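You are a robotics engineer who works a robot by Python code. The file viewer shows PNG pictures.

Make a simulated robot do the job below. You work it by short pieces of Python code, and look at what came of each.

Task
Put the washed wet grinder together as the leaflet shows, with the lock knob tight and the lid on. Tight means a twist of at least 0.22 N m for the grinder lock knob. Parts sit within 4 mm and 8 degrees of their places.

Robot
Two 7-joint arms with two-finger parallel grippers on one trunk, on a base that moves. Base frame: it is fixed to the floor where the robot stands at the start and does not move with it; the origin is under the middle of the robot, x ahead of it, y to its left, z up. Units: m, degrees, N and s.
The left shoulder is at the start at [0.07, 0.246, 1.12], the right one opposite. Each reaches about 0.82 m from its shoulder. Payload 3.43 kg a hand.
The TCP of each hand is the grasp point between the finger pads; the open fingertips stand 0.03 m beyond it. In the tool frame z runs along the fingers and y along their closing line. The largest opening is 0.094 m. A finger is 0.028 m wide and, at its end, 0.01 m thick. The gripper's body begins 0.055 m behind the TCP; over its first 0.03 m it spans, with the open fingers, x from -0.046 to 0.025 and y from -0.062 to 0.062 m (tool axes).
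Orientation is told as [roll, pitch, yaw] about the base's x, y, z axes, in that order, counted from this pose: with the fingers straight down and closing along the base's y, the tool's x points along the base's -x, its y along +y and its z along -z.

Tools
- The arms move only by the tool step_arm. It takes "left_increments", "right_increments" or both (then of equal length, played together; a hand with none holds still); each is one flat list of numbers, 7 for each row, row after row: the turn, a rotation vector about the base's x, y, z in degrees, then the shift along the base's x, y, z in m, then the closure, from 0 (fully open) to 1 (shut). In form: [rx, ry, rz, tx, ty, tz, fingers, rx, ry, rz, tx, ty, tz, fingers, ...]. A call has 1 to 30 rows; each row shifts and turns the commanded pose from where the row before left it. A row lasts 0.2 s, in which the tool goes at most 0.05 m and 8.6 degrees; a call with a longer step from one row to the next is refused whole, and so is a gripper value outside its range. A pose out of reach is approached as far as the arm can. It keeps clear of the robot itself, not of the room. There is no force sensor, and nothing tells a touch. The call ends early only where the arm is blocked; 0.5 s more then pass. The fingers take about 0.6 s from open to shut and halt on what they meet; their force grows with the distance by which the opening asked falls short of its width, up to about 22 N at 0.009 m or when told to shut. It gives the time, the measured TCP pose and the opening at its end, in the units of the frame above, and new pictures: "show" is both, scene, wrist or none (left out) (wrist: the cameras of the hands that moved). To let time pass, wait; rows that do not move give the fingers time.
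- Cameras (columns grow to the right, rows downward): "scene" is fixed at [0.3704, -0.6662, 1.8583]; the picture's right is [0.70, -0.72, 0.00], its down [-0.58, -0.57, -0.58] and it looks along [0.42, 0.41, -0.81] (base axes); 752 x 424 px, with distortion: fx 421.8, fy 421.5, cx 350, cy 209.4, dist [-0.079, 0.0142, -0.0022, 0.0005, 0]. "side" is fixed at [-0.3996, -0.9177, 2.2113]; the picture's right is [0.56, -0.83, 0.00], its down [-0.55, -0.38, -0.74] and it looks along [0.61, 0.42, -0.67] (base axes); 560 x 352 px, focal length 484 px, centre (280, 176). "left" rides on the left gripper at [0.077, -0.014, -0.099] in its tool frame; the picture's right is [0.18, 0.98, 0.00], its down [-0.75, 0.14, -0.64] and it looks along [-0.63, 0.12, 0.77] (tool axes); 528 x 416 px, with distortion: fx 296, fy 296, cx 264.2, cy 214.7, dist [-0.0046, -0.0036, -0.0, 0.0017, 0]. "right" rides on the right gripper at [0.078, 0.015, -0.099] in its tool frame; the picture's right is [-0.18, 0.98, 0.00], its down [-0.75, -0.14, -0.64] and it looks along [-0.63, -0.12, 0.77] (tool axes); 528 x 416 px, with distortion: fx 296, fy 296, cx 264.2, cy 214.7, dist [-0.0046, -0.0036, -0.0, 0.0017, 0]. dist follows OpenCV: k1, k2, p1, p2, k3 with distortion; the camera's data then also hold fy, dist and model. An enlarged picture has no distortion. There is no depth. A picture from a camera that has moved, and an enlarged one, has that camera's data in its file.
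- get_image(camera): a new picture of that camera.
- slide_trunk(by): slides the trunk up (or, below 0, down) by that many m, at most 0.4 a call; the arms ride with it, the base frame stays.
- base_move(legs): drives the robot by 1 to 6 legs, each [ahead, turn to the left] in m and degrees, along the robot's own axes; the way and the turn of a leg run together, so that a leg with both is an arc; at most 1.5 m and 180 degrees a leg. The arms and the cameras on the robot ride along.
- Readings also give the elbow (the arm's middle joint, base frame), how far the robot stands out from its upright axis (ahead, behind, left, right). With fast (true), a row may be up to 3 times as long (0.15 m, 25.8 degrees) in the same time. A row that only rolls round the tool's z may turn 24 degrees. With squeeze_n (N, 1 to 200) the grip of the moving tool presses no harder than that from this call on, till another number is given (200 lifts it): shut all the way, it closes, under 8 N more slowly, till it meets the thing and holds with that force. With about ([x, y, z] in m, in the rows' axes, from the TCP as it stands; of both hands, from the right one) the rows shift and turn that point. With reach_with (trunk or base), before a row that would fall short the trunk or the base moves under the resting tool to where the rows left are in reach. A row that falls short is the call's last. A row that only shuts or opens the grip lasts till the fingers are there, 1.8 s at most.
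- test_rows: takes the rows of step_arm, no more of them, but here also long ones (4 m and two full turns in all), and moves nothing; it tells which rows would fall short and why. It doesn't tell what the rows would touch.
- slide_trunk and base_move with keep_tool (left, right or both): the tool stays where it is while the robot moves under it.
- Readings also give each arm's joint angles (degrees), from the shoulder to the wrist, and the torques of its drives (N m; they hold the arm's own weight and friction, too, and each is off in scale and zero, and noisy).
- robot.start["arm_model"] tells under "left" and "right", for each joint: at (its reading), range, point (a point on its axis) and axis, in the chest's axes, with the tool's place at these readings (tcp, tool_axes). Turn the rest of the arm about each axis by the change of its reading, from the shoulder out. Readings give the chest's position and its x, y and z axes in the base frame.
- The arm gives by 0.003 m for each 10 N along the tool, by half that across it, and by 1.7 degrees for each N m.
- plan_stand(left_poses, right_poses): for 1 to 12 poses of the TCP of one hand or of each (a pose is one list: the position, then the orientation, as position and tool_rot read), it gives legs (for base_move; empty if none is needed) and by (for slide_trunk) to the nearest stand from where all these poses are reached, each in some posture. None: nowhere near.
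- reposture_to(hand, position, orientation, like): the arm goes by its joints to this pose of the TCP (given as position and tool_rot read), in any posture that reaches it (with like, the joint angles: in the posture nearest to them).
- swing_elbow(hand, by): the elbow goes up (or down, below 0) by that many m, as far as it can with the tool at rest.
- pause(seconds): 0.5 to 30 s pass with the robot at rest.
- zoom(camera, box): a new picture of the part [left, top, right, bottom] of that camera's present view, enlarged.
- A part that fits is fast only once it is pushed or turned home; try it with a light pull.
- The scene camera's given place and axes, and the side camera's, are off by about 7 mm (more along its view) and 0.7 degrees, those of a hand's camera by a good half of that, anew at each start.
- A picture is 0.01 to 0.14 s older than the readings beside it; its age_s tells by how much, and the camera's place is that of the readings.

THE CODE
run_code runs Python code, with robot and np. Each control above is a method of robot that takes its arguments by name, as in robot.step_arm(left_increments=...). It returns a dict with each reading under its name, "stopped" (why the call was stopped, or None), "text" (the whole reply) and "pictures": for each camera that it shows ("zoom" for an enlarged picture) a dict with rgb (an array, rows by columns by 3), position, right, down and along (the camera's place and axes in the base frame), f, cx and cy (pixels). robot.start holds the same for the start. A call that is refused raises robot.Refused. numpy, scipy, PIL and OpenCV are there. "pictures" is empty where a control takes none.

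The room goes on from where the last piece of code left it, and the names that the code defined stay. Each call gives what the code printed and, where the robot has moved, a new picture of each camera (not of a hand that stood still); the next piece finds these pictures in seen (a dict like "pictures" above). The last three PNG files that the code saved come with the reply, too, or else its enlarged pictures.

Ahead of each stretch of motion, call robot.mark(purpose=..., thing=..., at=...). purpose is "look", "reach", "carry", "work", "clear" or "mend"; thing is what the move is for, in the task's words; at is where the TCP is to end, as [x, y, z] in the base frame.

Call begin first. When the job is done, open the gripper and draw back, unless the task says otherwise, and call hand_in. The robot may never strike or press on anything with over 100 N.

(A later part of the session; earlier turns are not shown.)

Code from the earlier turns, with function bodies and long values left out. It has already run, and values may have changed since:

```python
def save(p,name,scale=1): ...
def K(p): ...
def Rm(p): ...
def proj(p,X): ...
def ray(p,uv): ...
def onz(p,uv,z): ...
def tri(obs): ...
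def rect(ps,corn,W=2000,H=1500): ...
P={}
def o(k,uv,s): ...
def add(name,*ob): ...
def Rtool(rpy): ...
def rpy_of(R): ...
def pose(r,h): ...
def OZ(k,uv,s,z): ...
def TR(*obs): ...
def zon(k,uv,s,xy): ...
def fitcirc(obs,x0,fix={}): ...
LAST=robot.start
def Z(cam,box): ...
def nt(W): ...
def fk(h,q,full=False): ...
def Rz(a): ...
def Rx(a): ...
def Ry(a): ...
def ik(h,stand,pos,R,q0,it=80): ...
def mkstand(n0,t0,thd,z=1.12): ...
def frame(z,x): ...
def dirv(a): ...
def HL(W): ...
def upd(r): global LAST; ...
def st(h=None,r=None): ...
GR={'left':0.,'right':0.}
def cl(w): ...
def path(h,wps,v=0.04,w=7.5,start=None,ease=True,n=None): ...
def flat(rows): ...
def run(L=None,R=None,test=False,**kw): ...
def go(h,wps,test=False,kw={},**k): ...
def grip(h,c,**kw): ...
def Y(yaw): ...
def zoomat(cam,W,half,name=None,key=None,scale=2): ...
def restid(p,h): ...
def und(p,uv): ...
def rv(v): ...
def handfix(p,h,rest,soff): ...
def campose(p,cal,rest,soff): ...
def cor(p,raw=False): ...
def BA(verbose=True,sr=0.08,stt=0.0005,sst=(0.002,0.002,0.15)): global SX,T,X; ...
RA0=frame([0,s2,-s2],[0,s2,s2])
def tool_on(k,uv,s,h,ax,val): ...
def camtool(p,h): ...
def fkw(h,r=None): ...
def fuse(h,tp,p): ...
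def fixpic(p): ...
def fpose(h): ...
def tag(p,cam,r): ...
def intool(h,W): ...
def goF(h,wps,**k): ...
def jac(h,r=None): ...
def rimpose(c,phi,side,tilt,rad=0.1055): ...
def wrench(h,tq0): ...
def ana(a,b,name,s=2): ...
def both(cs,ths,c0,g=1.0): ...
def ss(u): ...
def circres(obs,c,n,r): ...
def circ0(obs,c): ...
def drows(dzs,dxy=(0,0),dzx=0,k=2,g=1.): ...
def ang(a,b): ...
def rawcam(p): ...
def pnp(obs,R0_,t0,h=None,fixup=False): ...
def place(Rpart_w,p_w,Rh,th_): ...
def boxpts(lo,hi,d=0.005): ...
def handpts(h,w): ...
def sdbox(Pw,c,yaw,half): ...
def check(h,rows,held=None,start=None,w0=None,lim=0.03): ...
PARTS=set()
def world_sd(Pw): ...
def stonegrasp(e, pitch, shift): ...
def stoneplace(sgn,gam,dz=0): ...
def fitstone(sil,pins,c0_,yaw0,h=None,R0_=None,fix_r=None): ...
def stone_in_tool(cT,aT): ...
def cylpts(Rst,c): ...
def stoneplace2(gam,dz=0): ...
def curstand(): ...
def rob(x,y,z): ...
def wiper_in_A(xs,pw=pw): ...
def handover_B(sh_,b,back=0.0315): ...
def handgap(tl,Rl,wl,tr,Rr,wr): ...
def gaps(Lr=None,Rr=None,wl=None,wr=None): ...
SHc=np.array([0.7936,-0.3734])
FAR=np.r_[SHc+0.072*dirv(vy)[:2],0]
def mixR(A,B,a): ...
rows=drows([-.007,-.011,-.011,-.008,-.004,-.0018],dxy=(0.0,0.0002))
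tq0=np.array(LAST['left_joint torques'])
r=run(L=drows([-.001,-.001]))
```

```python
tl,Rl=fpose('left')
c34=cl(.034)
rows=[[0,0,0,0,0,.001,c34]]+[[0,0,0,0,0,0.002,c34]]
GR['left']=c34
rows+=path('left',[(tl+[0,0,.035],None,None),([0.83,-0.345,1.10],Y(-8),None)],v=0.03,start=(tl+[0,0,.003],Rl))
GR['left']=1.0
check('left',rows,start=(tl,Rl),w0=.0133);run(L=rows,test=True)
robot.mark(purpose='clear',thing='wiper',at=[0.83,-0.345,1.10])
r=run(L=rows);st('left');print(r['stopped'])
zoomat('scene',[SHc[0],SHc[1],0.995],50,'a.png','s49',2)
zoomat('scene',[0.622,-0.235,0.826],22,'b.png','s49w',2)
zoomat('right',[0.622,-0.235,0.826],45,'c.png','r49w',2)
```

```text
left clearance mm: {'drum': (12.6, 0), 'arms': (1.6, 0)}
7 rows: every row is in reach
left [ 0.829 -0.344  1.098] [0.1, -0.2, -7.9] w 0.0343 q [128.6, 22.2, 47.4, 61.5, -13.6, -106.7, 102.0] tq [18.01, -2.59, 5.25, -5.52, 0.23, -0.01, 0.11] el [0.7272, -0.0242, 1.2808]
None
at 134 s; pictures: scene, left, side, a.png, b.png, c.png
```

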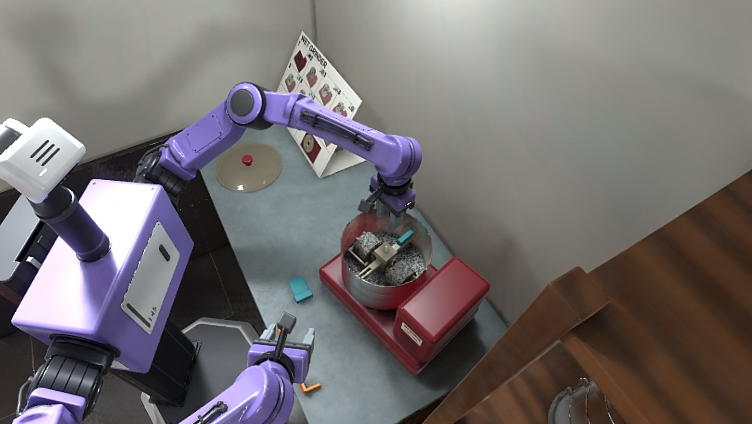

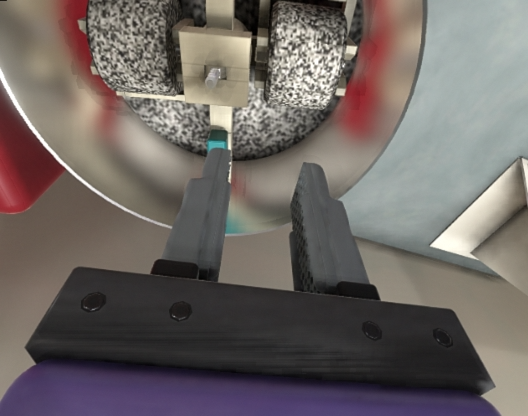

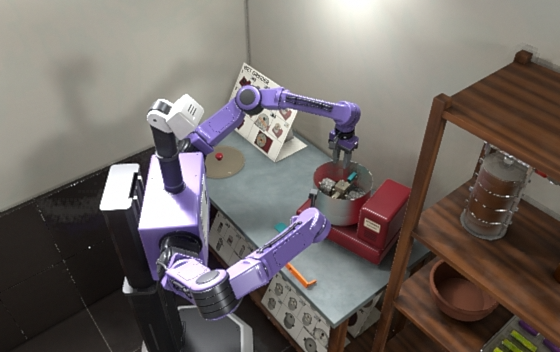

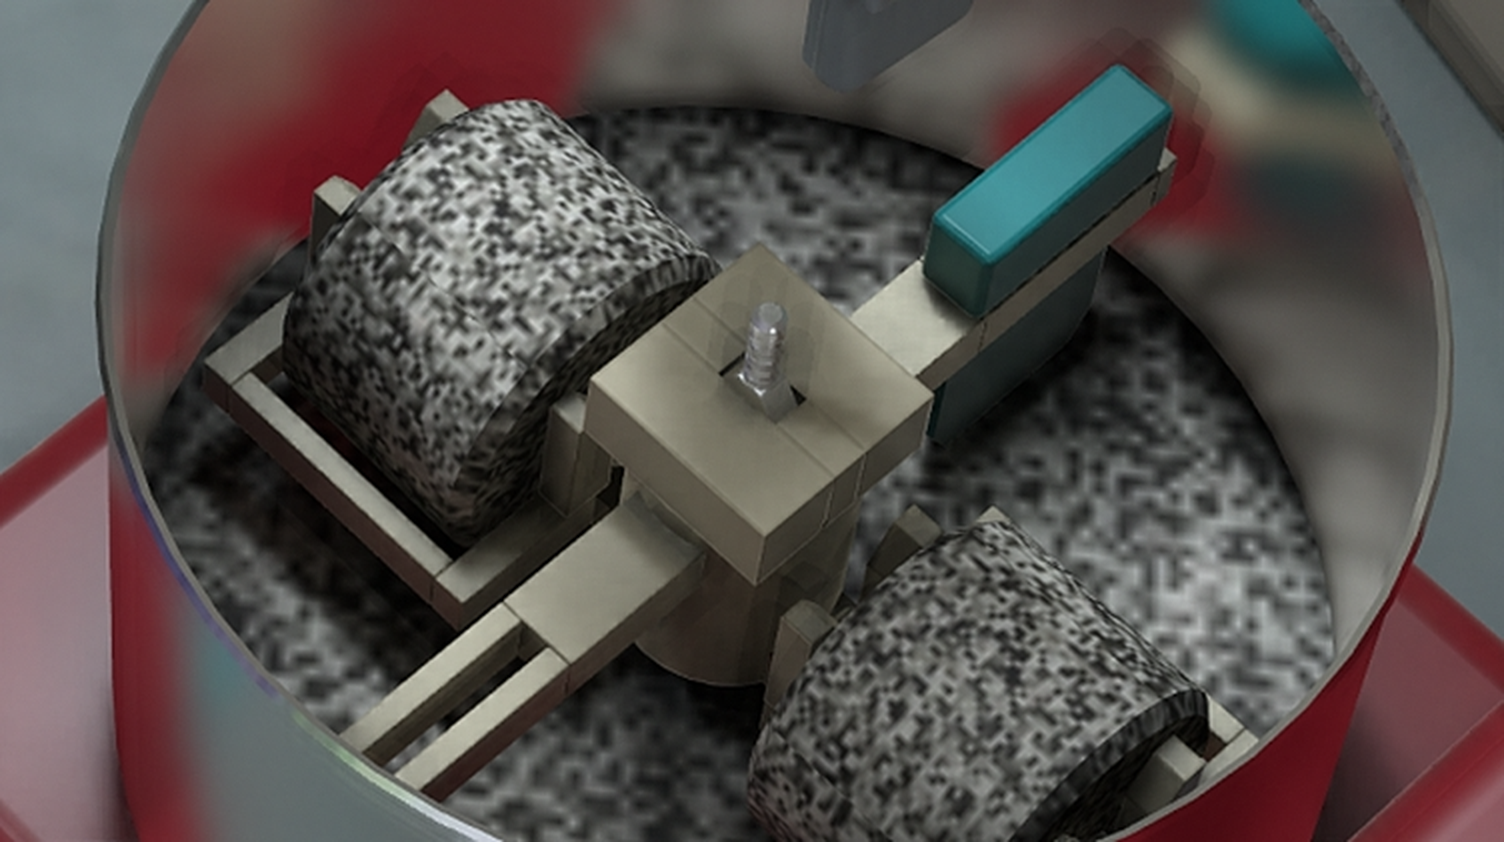

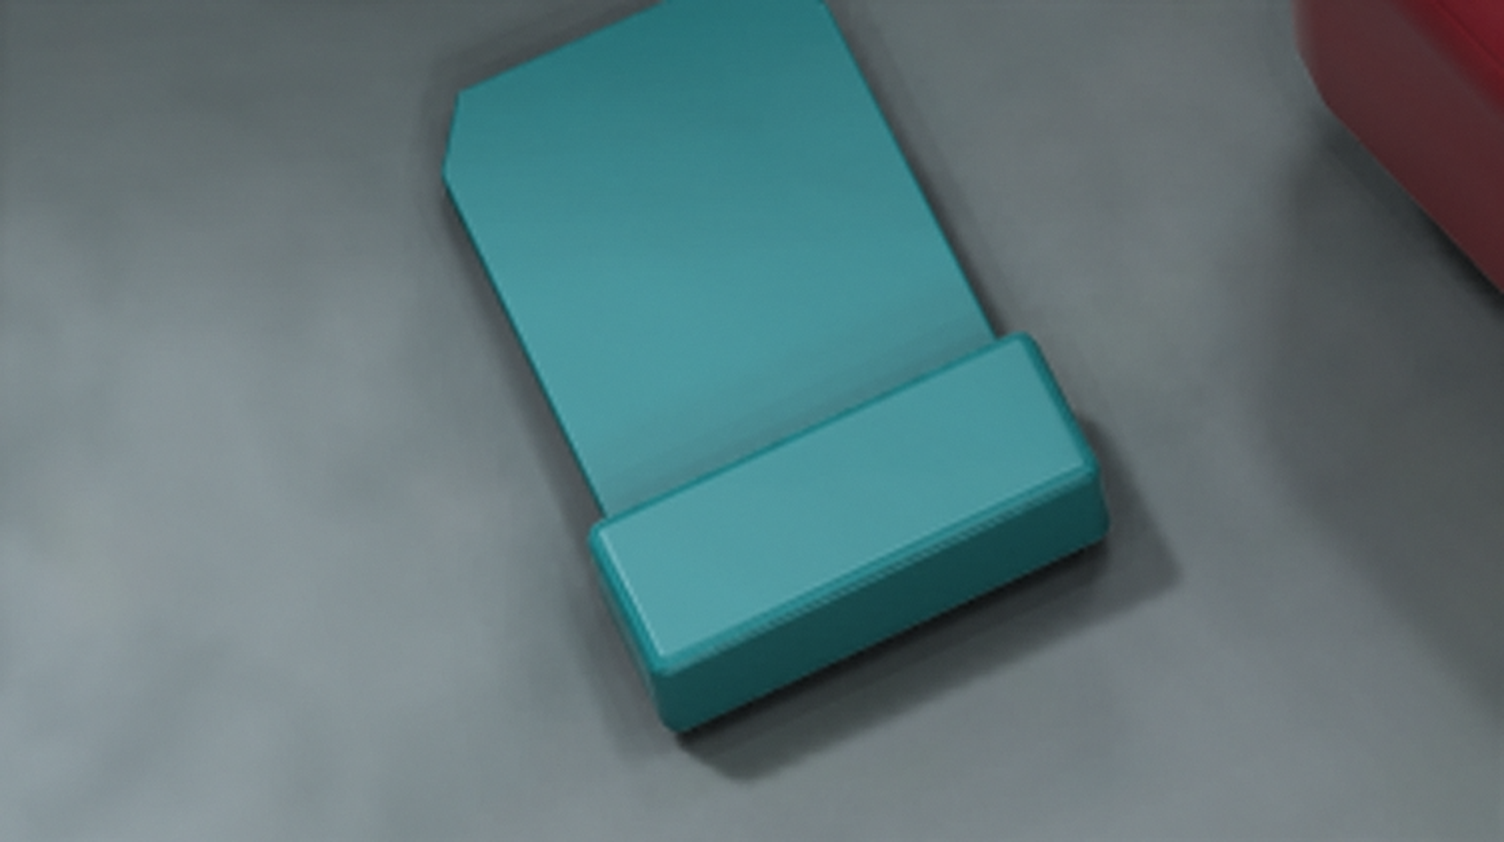

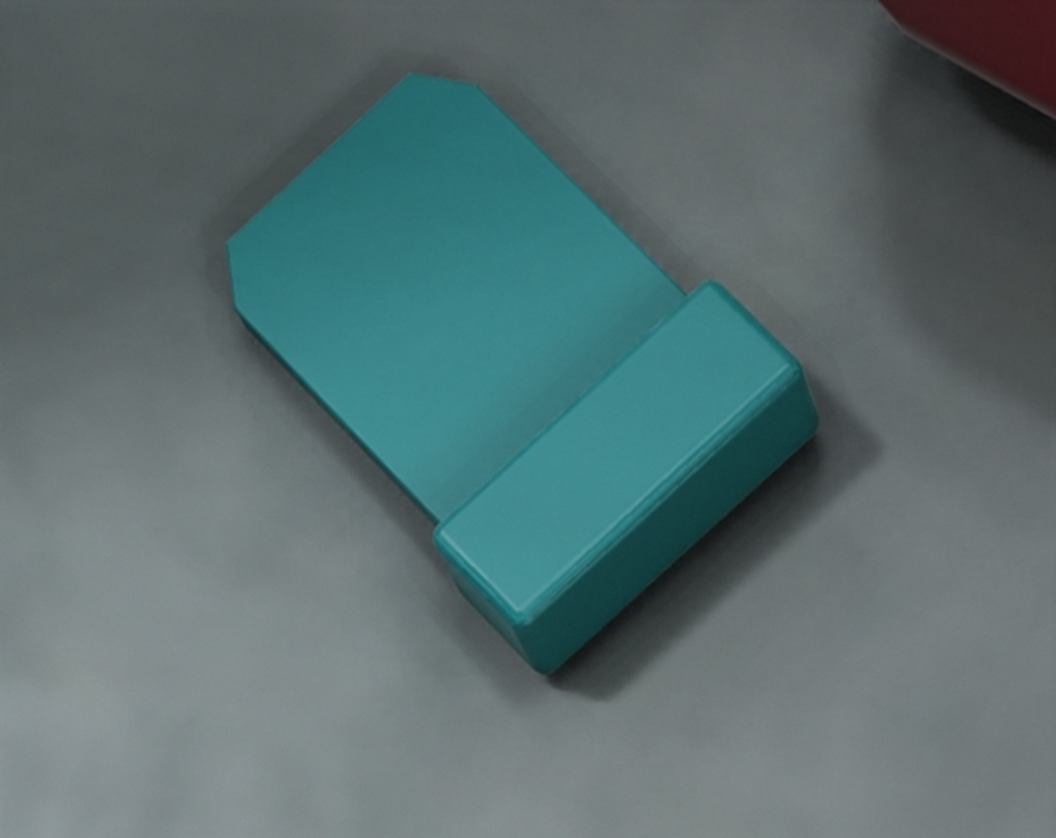

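```python
PARTS.add('wipers')
C=[]
for a,b in zip([(599,534),(1021,339),(1087,466),(663,658),(459,92),(443,175)],[(442,533),(710,287),(791,360),(518,612),(227,243),(236,306)]):
    r=TR(o('s49w',a,2),o('r49w',b,2));print(r[0],np.round(r[1][0]*1000,2),OZ('s49w',a,2,.832),OZ('r49w',b,2,.832));C.append((OZ('s49w',a,2,.832)+OZ('r49w',b,2,.832))/2)
C=np.array(C);W2=C[:4].mean(0);d=C[1]-C[0]+C[2]-C[3];a2=np.degrees(np.arctan2(d[1],d[0]))+90;print(W2,a2)
tr,Rr=fpose('right')
Rp=Y(a2-180);pk=np.r_[W2[:2]+0.002*dirv(a2)[:2],0.849]
c62=cl(.062)
rows=path('right',[([0.575,-0.29,0.99],mixR(Rr,Rp,.8),c62),(pk+[-0.004,-0.004,.07],Rp,c62),(pk+[0,0,.035],Rp,c62)],v=0.04,start=(tr,Rr))
full=rows+drows([-.035],g=c62)
check('right',full,start=(tr,Rr));gaps(Rr=full);run(R=full,test=True)
```

```text
[ 0.601  -0.2373  0.8354] 0.31 [ 0.6016 -0.2355  0.832 ] [ 0.6023 -0.2359  0.832 ]
[ 0.6443 -0.2501  0.8331] 0.21 [ 0.6445 -0.2494  0.832 ] [ 0.6448 -0.2498  0.832 ]
[ 0.6379 -0.267   0.8398] 0.06 [ 0.64   -0.2641  0.832 ] [ 0.6413 -0.2637  0.832 ]
[ 0.5966 -0.2516  0.8364] 0.11 [ 0.5975 -0.2497  0.832 ] [ 0.598  -0.2497  0.832 ]
[ 0.6256 -0.1854  0.8224] 0.3 [ 0.623  -0.1896  0.832 ] [ 0.6221 -0.1914  0.832 ]
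[ 0.6177 -0.1927  0.8254] 0.33 [ 0.6159 -0.1954  0.832 ] [ 0.6155 -0.1968  0.832 ]
[ 0.6212 -0.2497  0.832 ] 71.85940412481591
right clearance mm: {'base': (11.2, 11), 'table': (1.4, 11)}
hand gap [224.7, 193.7, 165.1, 142.4, 134.7, 138.7, 120.9, 109.5, 104.3, 116.2, 123.4, 145.6]
12 rows: every row is in reach
at 134 s; pictures: scene, side
```

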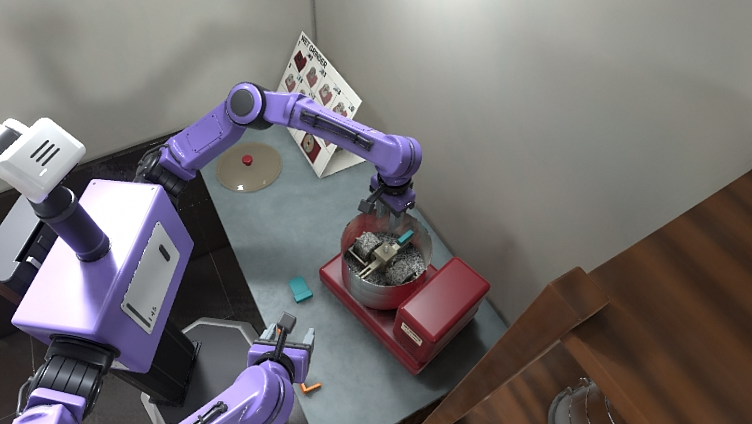

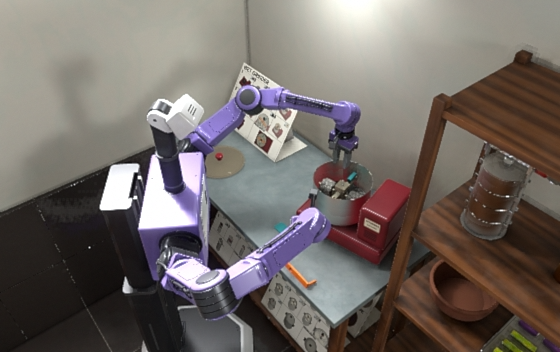

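```python
robot.mark(purpose='reach',thing='wiper',at=[float(x) for x in pk])
r=run(R=rows);st('right');print(r['stopped'])
P['r50']=Z('right',[140,20,400,225]);save(P['r50'],'a.png',2)
zoomat('scene',[0.622,-0.245,0.85],40,'b.png','s50',2)
```

```text
right [ 0.6195 -0.2456  0.8841] [0.0, 0.1, -108.2] w 0.0626 q [127.0, -17.4, 48.5, 87.2, -22.3, -59.1, 143.1] tq [13.56, 7.18, 3.99, -5.02, 0.04, 0.15, -0.02] el [0.3538, -0.32, 1.2675]
None
at 137 s; pictures: scene, right, side, a.png, b.png
```

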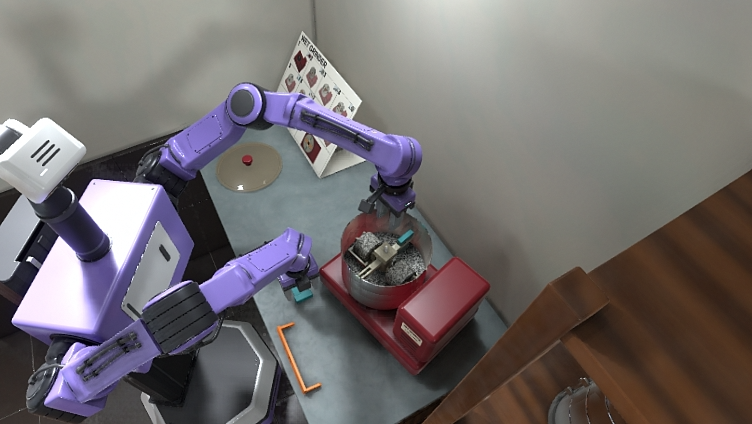

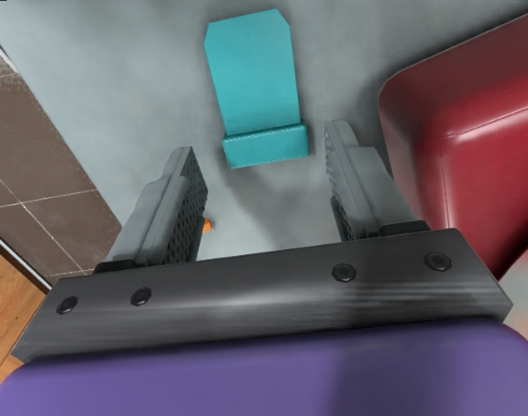

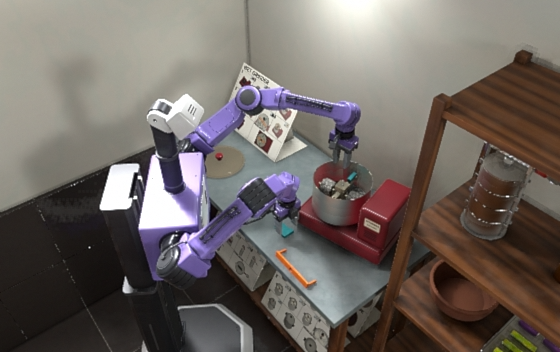

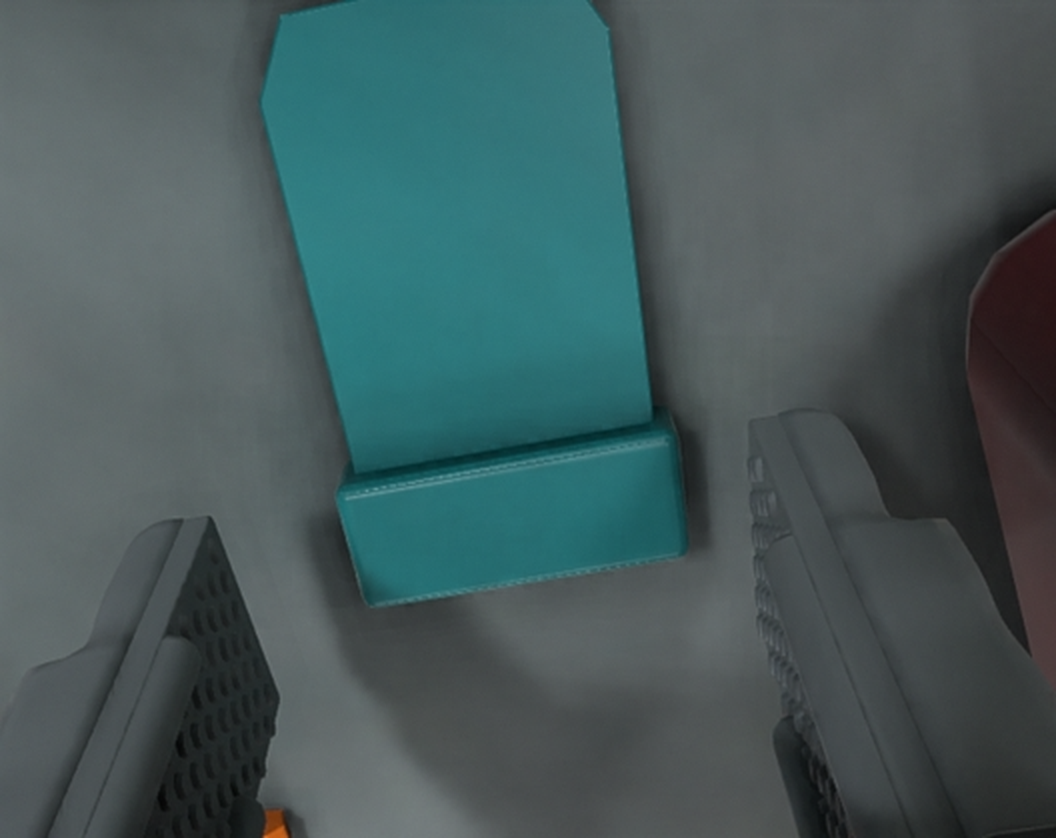

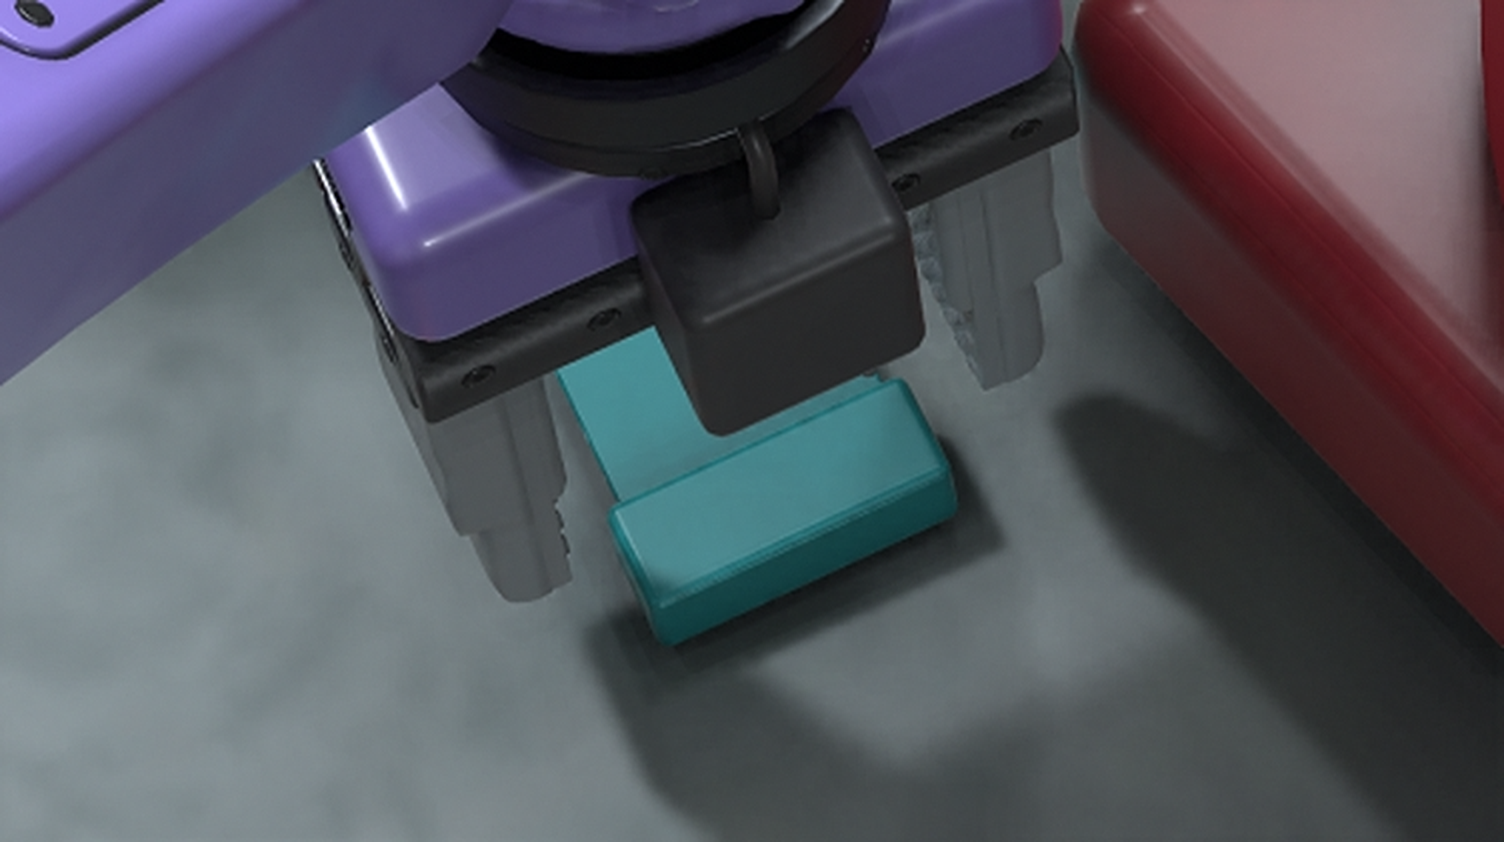

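```python
C=[]
for a,b in zip([(599,534),(1021,339),(1087,466),(663,658),(459,92),(443,175)],[(345,497),(668,441),(682,550),(371,603),(281,16),(261,103)]):
    r=TR(o('s49w',a,2),o('r50',b,2));print(r[0],np.round(r[1][0]*1000,2),intool('right',r[0]).round(1));C.append(r[0])
C=np.array(C);W2=C[:4].mean(0);d=C[1]-C[0]+C[2]-C[3];a2=np.degrees(np.arctan2(d[1],d[0]))+90;print(W2,a2,intool('right',W2),fpose('right')[0],rpy_of(fpose('right')[1]))
```

```text
[ 0.6014 -0.2357  0.8325] 0.13 [  3.2 -20.2  52.1]
[ 0.644  -0.2496  0.8328] 0.38 [ 3.2 24.6 51.7]
[ 0.6392 -0.2647  0.834 ] 0.26 [-12.7  24.8  50.5]
[ 0.5966 -0.2506  0.8348] 0.39 [-12.6 -20.1  49.8]
[ 0.6248 -0.1859  0.8241] 0.16 [ 57.7 -13.5  60.5]
[ 0.6177 -0.1918  0.8243] 0.13 [ 49.9 -18.4  60.3]
[ 0.6203 -0.2502  0.8335] 71.76538554813814 [-4.7255  2.2528 51.0223] [ 0.6196 -0.245   0.8845] [  -0.0305    0.0828 -108.1934]
at 137 s; pictures: none, as the robot has not moved
```

```python
tr,Rr=fpose('right');dxy=(Rr@np.array([-.0022,.00225,0]))[:2]
rows=drows([-.009,-.012,-.008,-.0045,-.002],dxy=dxy,g=c62)
check('right',rows,start=(tr,Rr))
r=run(R=rows);print(r['stopped'],fpose('right')[0])
grip('right',1.0,squeeze_n=12)
P['r51']=Z('right',[140,20,400,225]);save(P['r51'],'a.png',2)
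print(fpose('right')[0])
```

```text
right clearance mm: {'base': (11.9, 4), 'table': (1.4, 4)}
None [ 0.6225 -0.251   0.8512]
right [ 0.6225 -0.2501  0.8509] [0.0, 0.0, -108.2] w 0.0476 q [120.6, -17.9, 47.3, 84.8, -28.6, -57.5, 144.9] tq [13.29, 5.29, 4.38, -5.04, 0.07, 0.15, -0.04] el [0.3651, -0.3295, 1.2401]
[ 0.6229 -0.2503  0.8509]
at 140 s; pictures: scene, right, side, a.png
```

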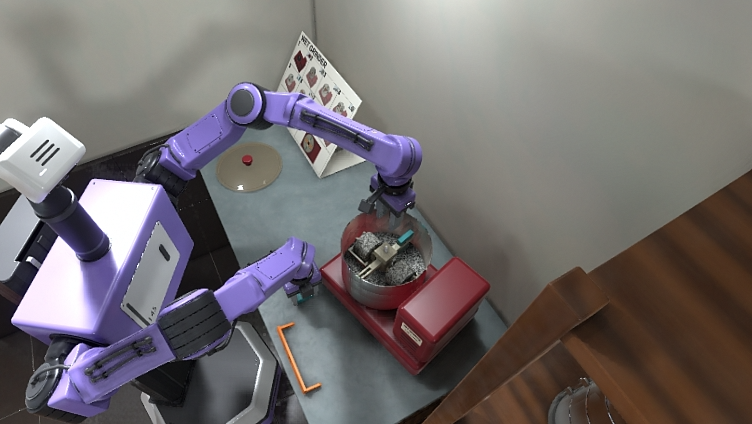

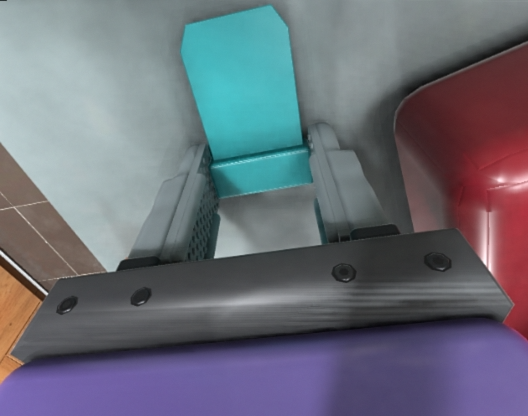

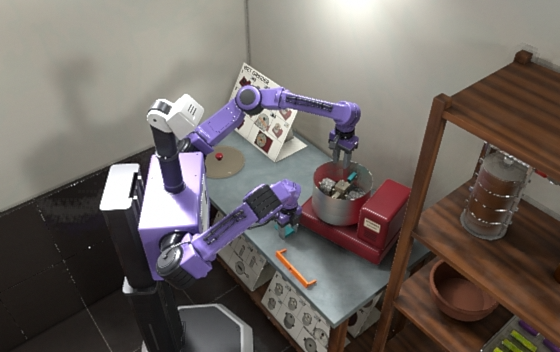

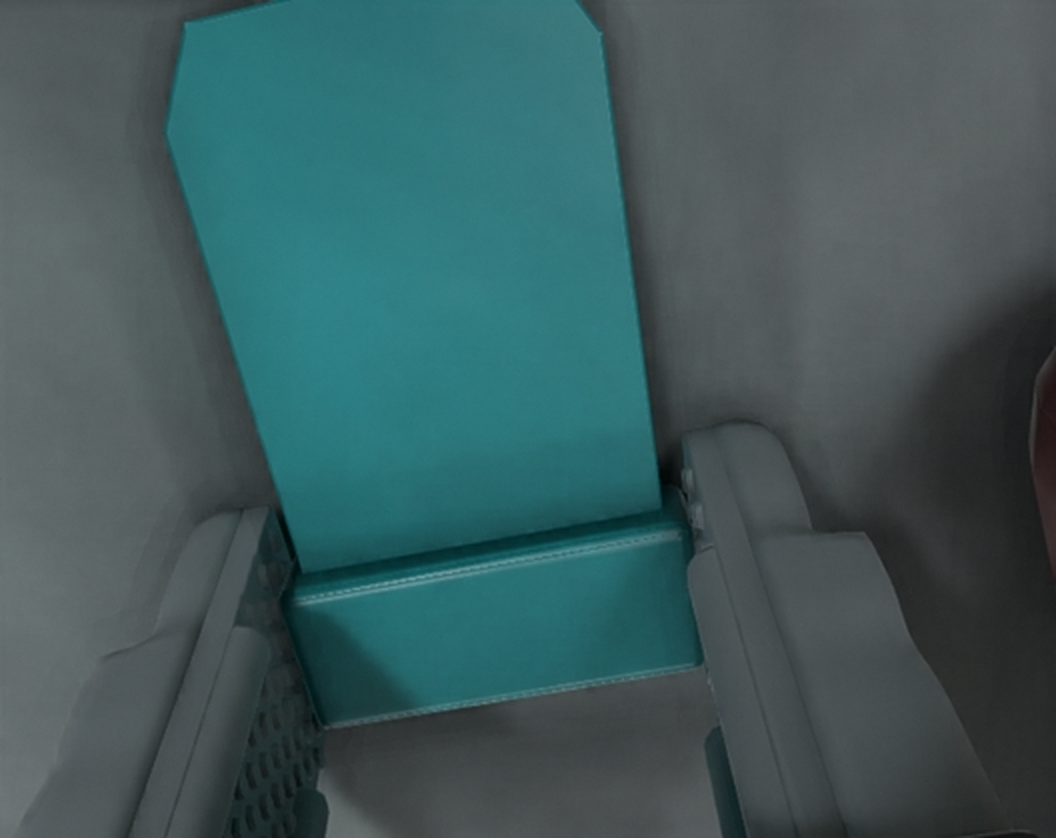

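```python
hp=rob(0.44,-0.07,1.08);RA2=Rz(curstand()[1])@RA0@Rz(180);print(hp,rpy_of(RA2))
robot.mark(purpose='carry',thing='wiper',at=[float(x) for x in hp])
run(R=drows([.003,.005,.006]));st('right')
P['r52']=Z('right',[140,20,400,225]);ana('r51','r52','a.png')
```

```text
[ 0.4987 -0.387   1.08  ] [ -0.  -45.   38.6]
right [ 0.6224 -0.2502  0.8632] [0.0, 0.1, -108.2] w 0.0476 q [122.3, -17.1, 48.2, 85.7, -27.4, -58.5, 144.9] tq [13.96, 6.32, 4.34, -4.7, 0.05, 0.15, -0.08] el [0.3609, -0.329, 1.2503]
at 141 s; pictures: scene, right, side, a.png
```

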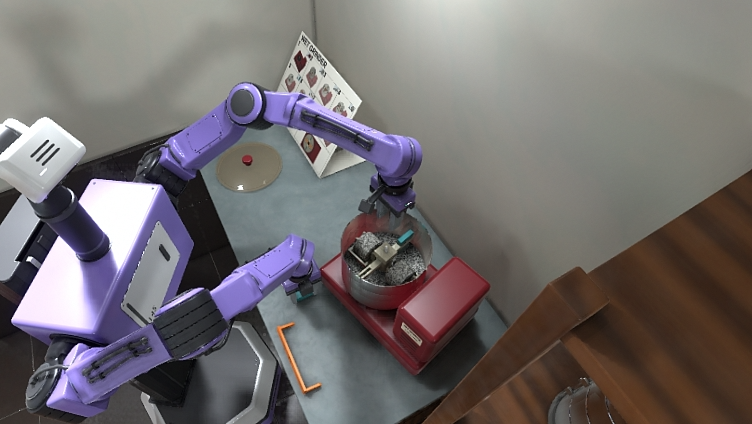

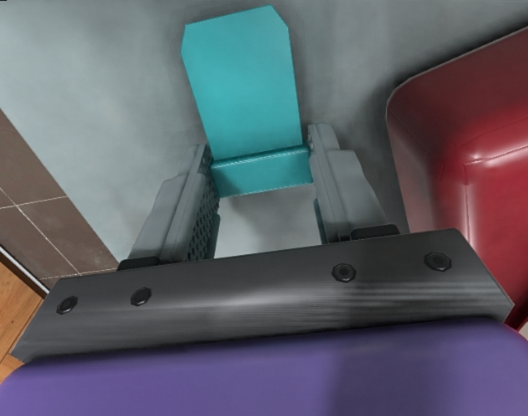

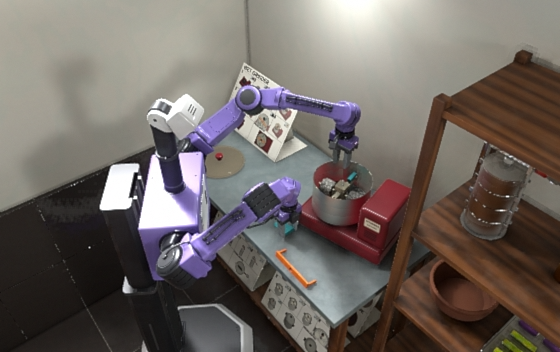

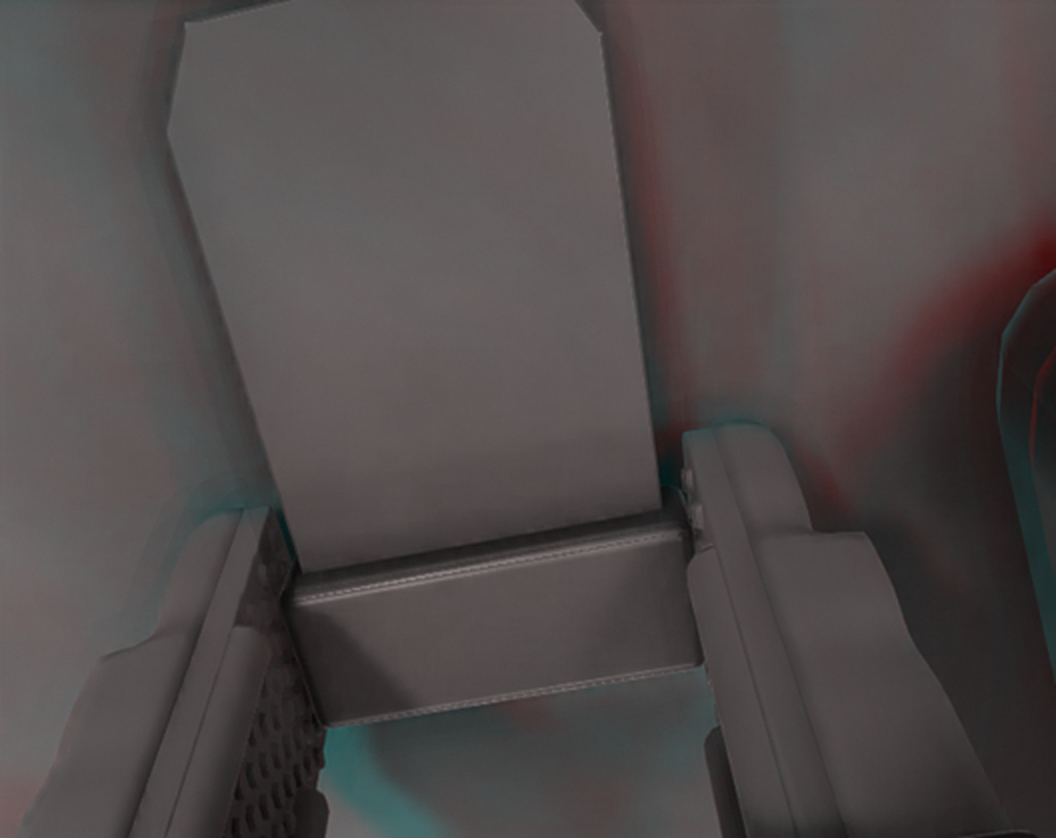

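```python
for uv,z in[((297,602),18.2),((680,535),18.2),((697,662),16.9),((326,722),16.9),((186,22),26.5),((167,131),26.2),((601,33),26.2)]: print(tool_on('r51',uv,2,'right',2,z).round(1))
def wiper_in_A2(xs,pw=pw): return np.array([xs,0,.0248]),np.array([np.cos(pw),0,np.sin(pw)])
sh_,b_=wiper_in_A2(.0076)
def hB(tA,RA_,sh_,b,back):
    S_=tA+RA_@sh_;bw_=RA_@b;fwd=Rz(curstand()[1])@[1,0,0]
    wv=RA_[:,1]*(-1 if RA_[:,1]@fwd>0 else 1)
    return S_-back*bw_,frame(bw_,wv)
pB,RB=hB(hp,RA2,sh_,b_,.0315+.05);print(pB,rpy_of(RB))
tr,Rr=fpose('right');tl,Rl=fpose('left')
WA=np.vstack([boxpts((-.011,-.024,.017),(.008,.024,.031),.005),boxpts((.008,-.021,.023),(.061,.021,.031),.005)])
Rrows=path('right',[([0.60,-0.265,0.91],mixR(Rr,RA2,.1),None),(hp+[0.0,0.01,-0.02],mixR(Rr,RA2,.8),None),(hp,RA2,None)],v=0.03,w=7,start=(tr,Rr))
Lrows=path('left',[(pB+[0.07,0.05,0.02],mixR(Rl,RB,.7),None),(pB,RB,None)],v=0.03,w=7,start=(tl,Rl))
print(len(Rrows),len(Lrows))
Lrows=[[0]*6+[c34]]*(len(Rrows)-len(Lrows)+2)+Lrows
check('right',Rrows,held=WA,start=(tr,Rr),w0=.0476);check('left',Lrows,start=(tl,Rl));gaps(Lrows,Rrows,wr=.0476)
run(L=Lrows,R=Rrows,test=True)
```

```text
[  7.1 -21.5  18.2]
[ 7.5 22.2 18.2]
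[-8.6 22.6 16.9]
[ -9.  -22.6  16.9]
[ 62.1 -16.3  26.5]
[ 54.1 -21.   26.2]
[54.5 20.2 26.2]
[ 0.5497 -0.3463  1.1189] [-40.7  -0.  -51.4]
23 12
right clearance mm: {'base': (20.3, 0), 'table': (19.4, 0), 'held-table': (18.4, 0)}
left clearance mm: {}
hand gap [133.9, 131.6, 134.8, 142.8, 152.9, 164.0, 174.1, 183.3, 191.5, 198.8, 205.1, 211.6, 214.8, 208.5, 196.9, 189.3, 182.0, 160.9, 137.7, 117.2, 100.6, 77.4, 53.8, 36.9, 29.4]
25 rows: every row is in reach
at 141 s; pictures: scene, side
```

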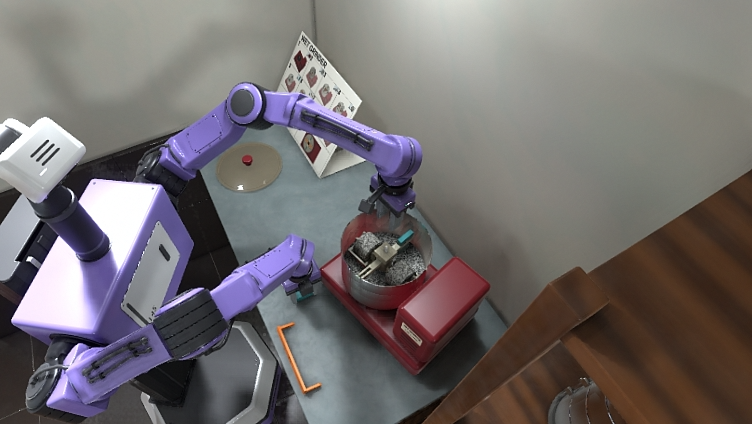

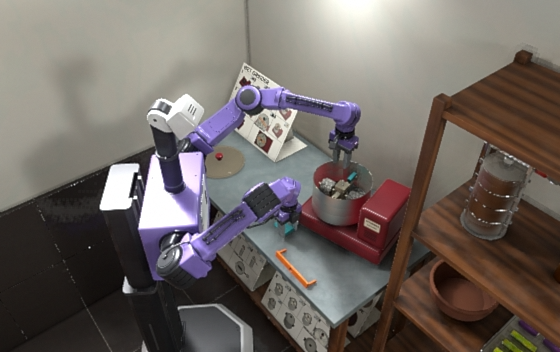

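```python
r=run(L=Lrows,R=Rrows);st();print(r['stopped'])
P['r53']=Z('right',[140,20,400,225]);ana('r51','r53','a.png')
P['l53']=Z('left',[170,60,370,220]);save(P['l53'],'b.png',2)
```

```text
left [ 0.5485 -0.346   1.1196] [-40.7, 0.0, -51.5] w 0.0343 q [127.6, 39.2, 71.8, 108.2, -23.0, -61.3, 72.5] tq [12.56, -1.31, 8.13, -3.84, 0.48, 0.62, 0.05] el [0.765, 0.0475, 1.262]
right [ 0.4999 -0.3879  1.0809] [0.1, -44.9, 38.6] w 0.0476 q [112.8, 56.6, 80.4, 115.5, -30.2, -65.6, -21.4] tq [12.73, -0.77, 8.24, -2.13, 0.5, 0.63, 0.0] el [0.0637, -0.4851, 1.1887]
None
at 146 s; pictures: scene, right, left, side, a.png, b.png
```

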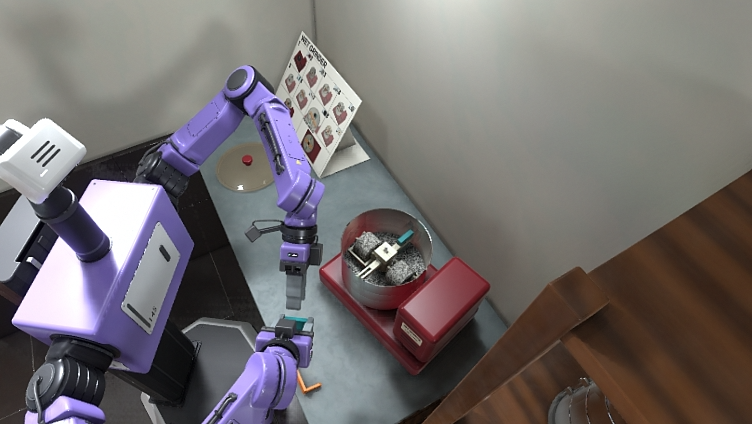

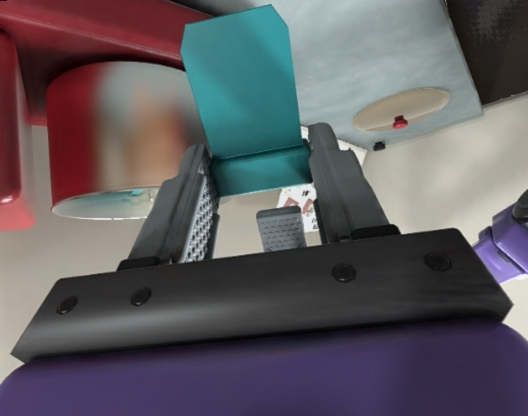

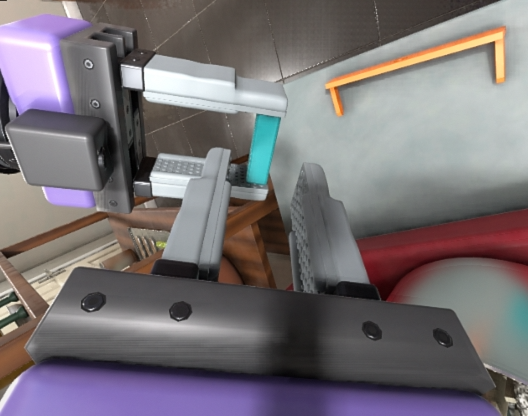

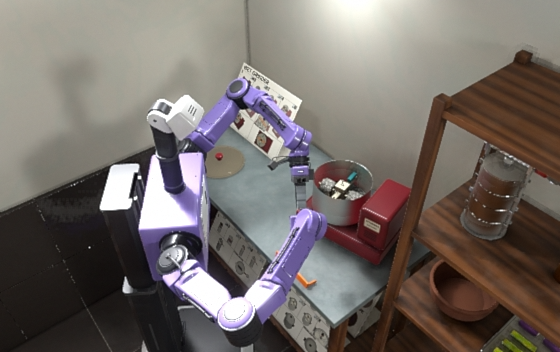

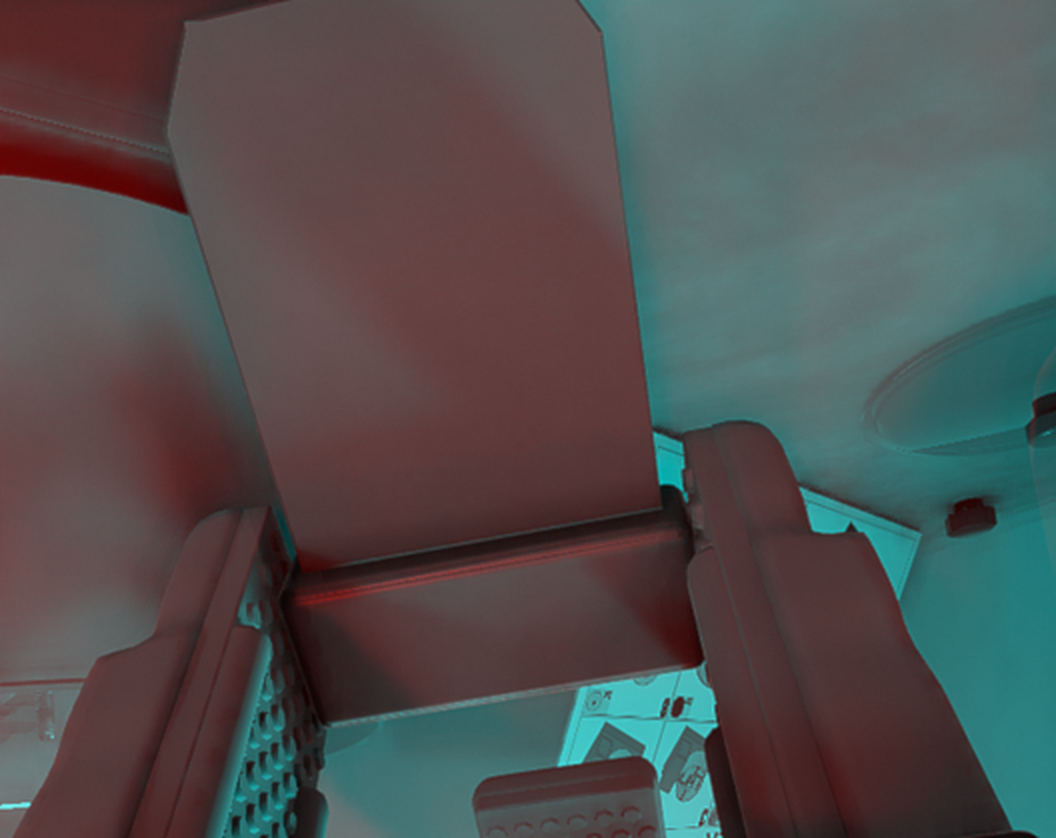

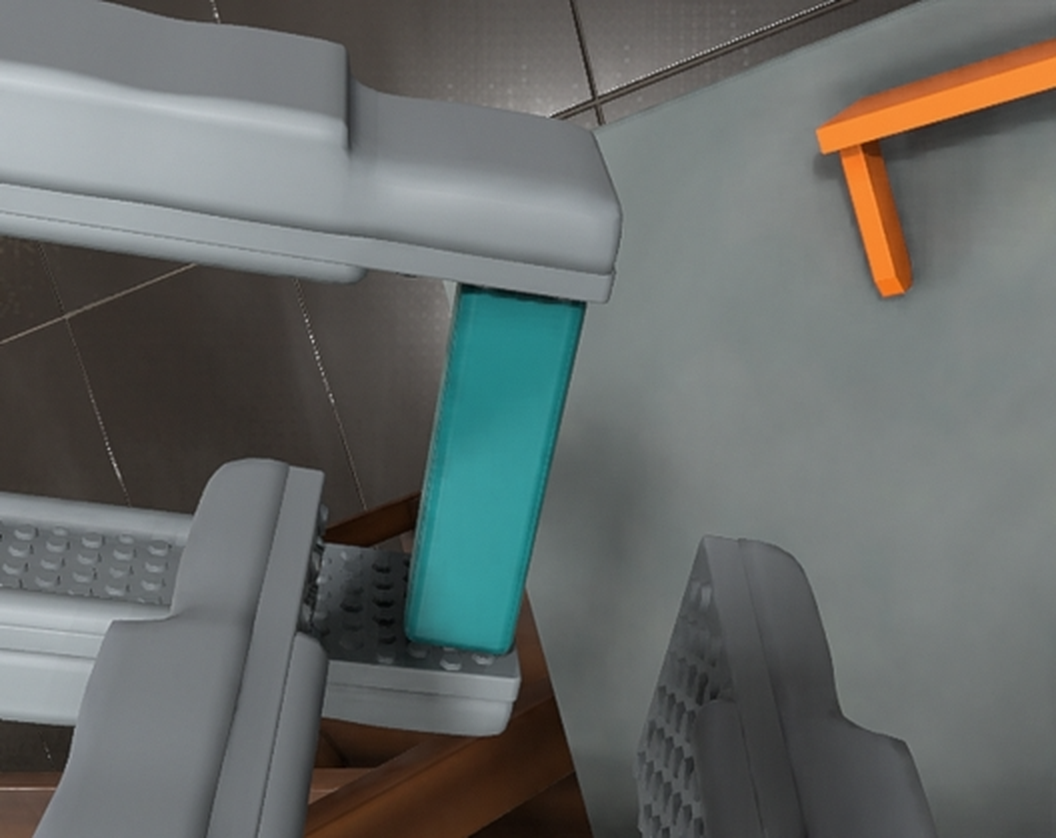

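```python
tA,RA_=fpose('right');tl,Rl=fpose('left')
sh_,b_=wiper_in_A2(.0078)
print('shoulder in left',intool('left',tA+RA_@sh_).round(1),'b',(Rl.T@RA_@b_).round(3),'y',(Rl.T@RA_[:,1]).round(3))
zt=intool('left',tA+RA_@(sh_-.0177*b_))[2];print(zt)
for uv in[(405,638),(515,655),(457,290),(586,304)]: print(uv,tool_on('l53',uv,2,'left',2,zt+0.4).round(1))
pB,RB=hB(tA,RA_,sh_,b_,.0315);print(intool('left',pB).round(1),rpy_of(RB),rpy_of(Rl))
```

```text
shoulder in left [-2.1  1.4 80.9] b [-0.001 -0.     1.   ] y [ 1.    -0.002  0.001]
63.18004712277553
(405, 638) [-25.5  -6.8  63.6]
(515, 655) [-25.5   7.3  63.6]
(457, 290) [19.5 -7.6 63.6]
(586, 304) [20.5  6.3 63.6]
[-2.1  1.4 49.4] [-40.746    0.0283 -51.3851] [-40.7417   0.0293 -51.5041]
at 146 s; pictures: none, as the robot has not moved
```

```python
tgt=tl+Rl@np.array([-.0017,0,.0494])
rows=path('left',[(tgt,RB,c34)],v=0.014,start=(tl,Rl))
gaps(rows,None,wr=.0476)
robot.mark(purpose='reach',thing='wiper',at=[float(x) for x in tgt])
r=run(L=rows);st('left');print(r['stopped'])
P['l54']=Z('left',[170,90,370,250]);save(P['l54'],'b.png',2)
tA,RA_=fpose('right');print('shoulder in left',intool('left',tA+RA_@sh_).round(1))
P['r54']=Z('right',[140,20,400,225]);ana('r51','r54','a.png')
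```

```text
hand gap [22.4, 13.3, 8.7, 9.2, 9.4, 9.5]
left [ 0.524  -0.369   1.0844] [-40.7, 0.0, -51.5] w 0.0343 q [124.0, 33.8, 70.5, 107.6, -28.4, -54.0, 72.0] tq [13.2, -1.39, 7.98, -3.82, 0.35, 0.61, 0.06] el [0.7579, 0.0128, 1.2561]
None
shoulder in left [ 0.4  2.1 31.5]
at 148 s; pictures: scene, left, side, b.png, a.png
```

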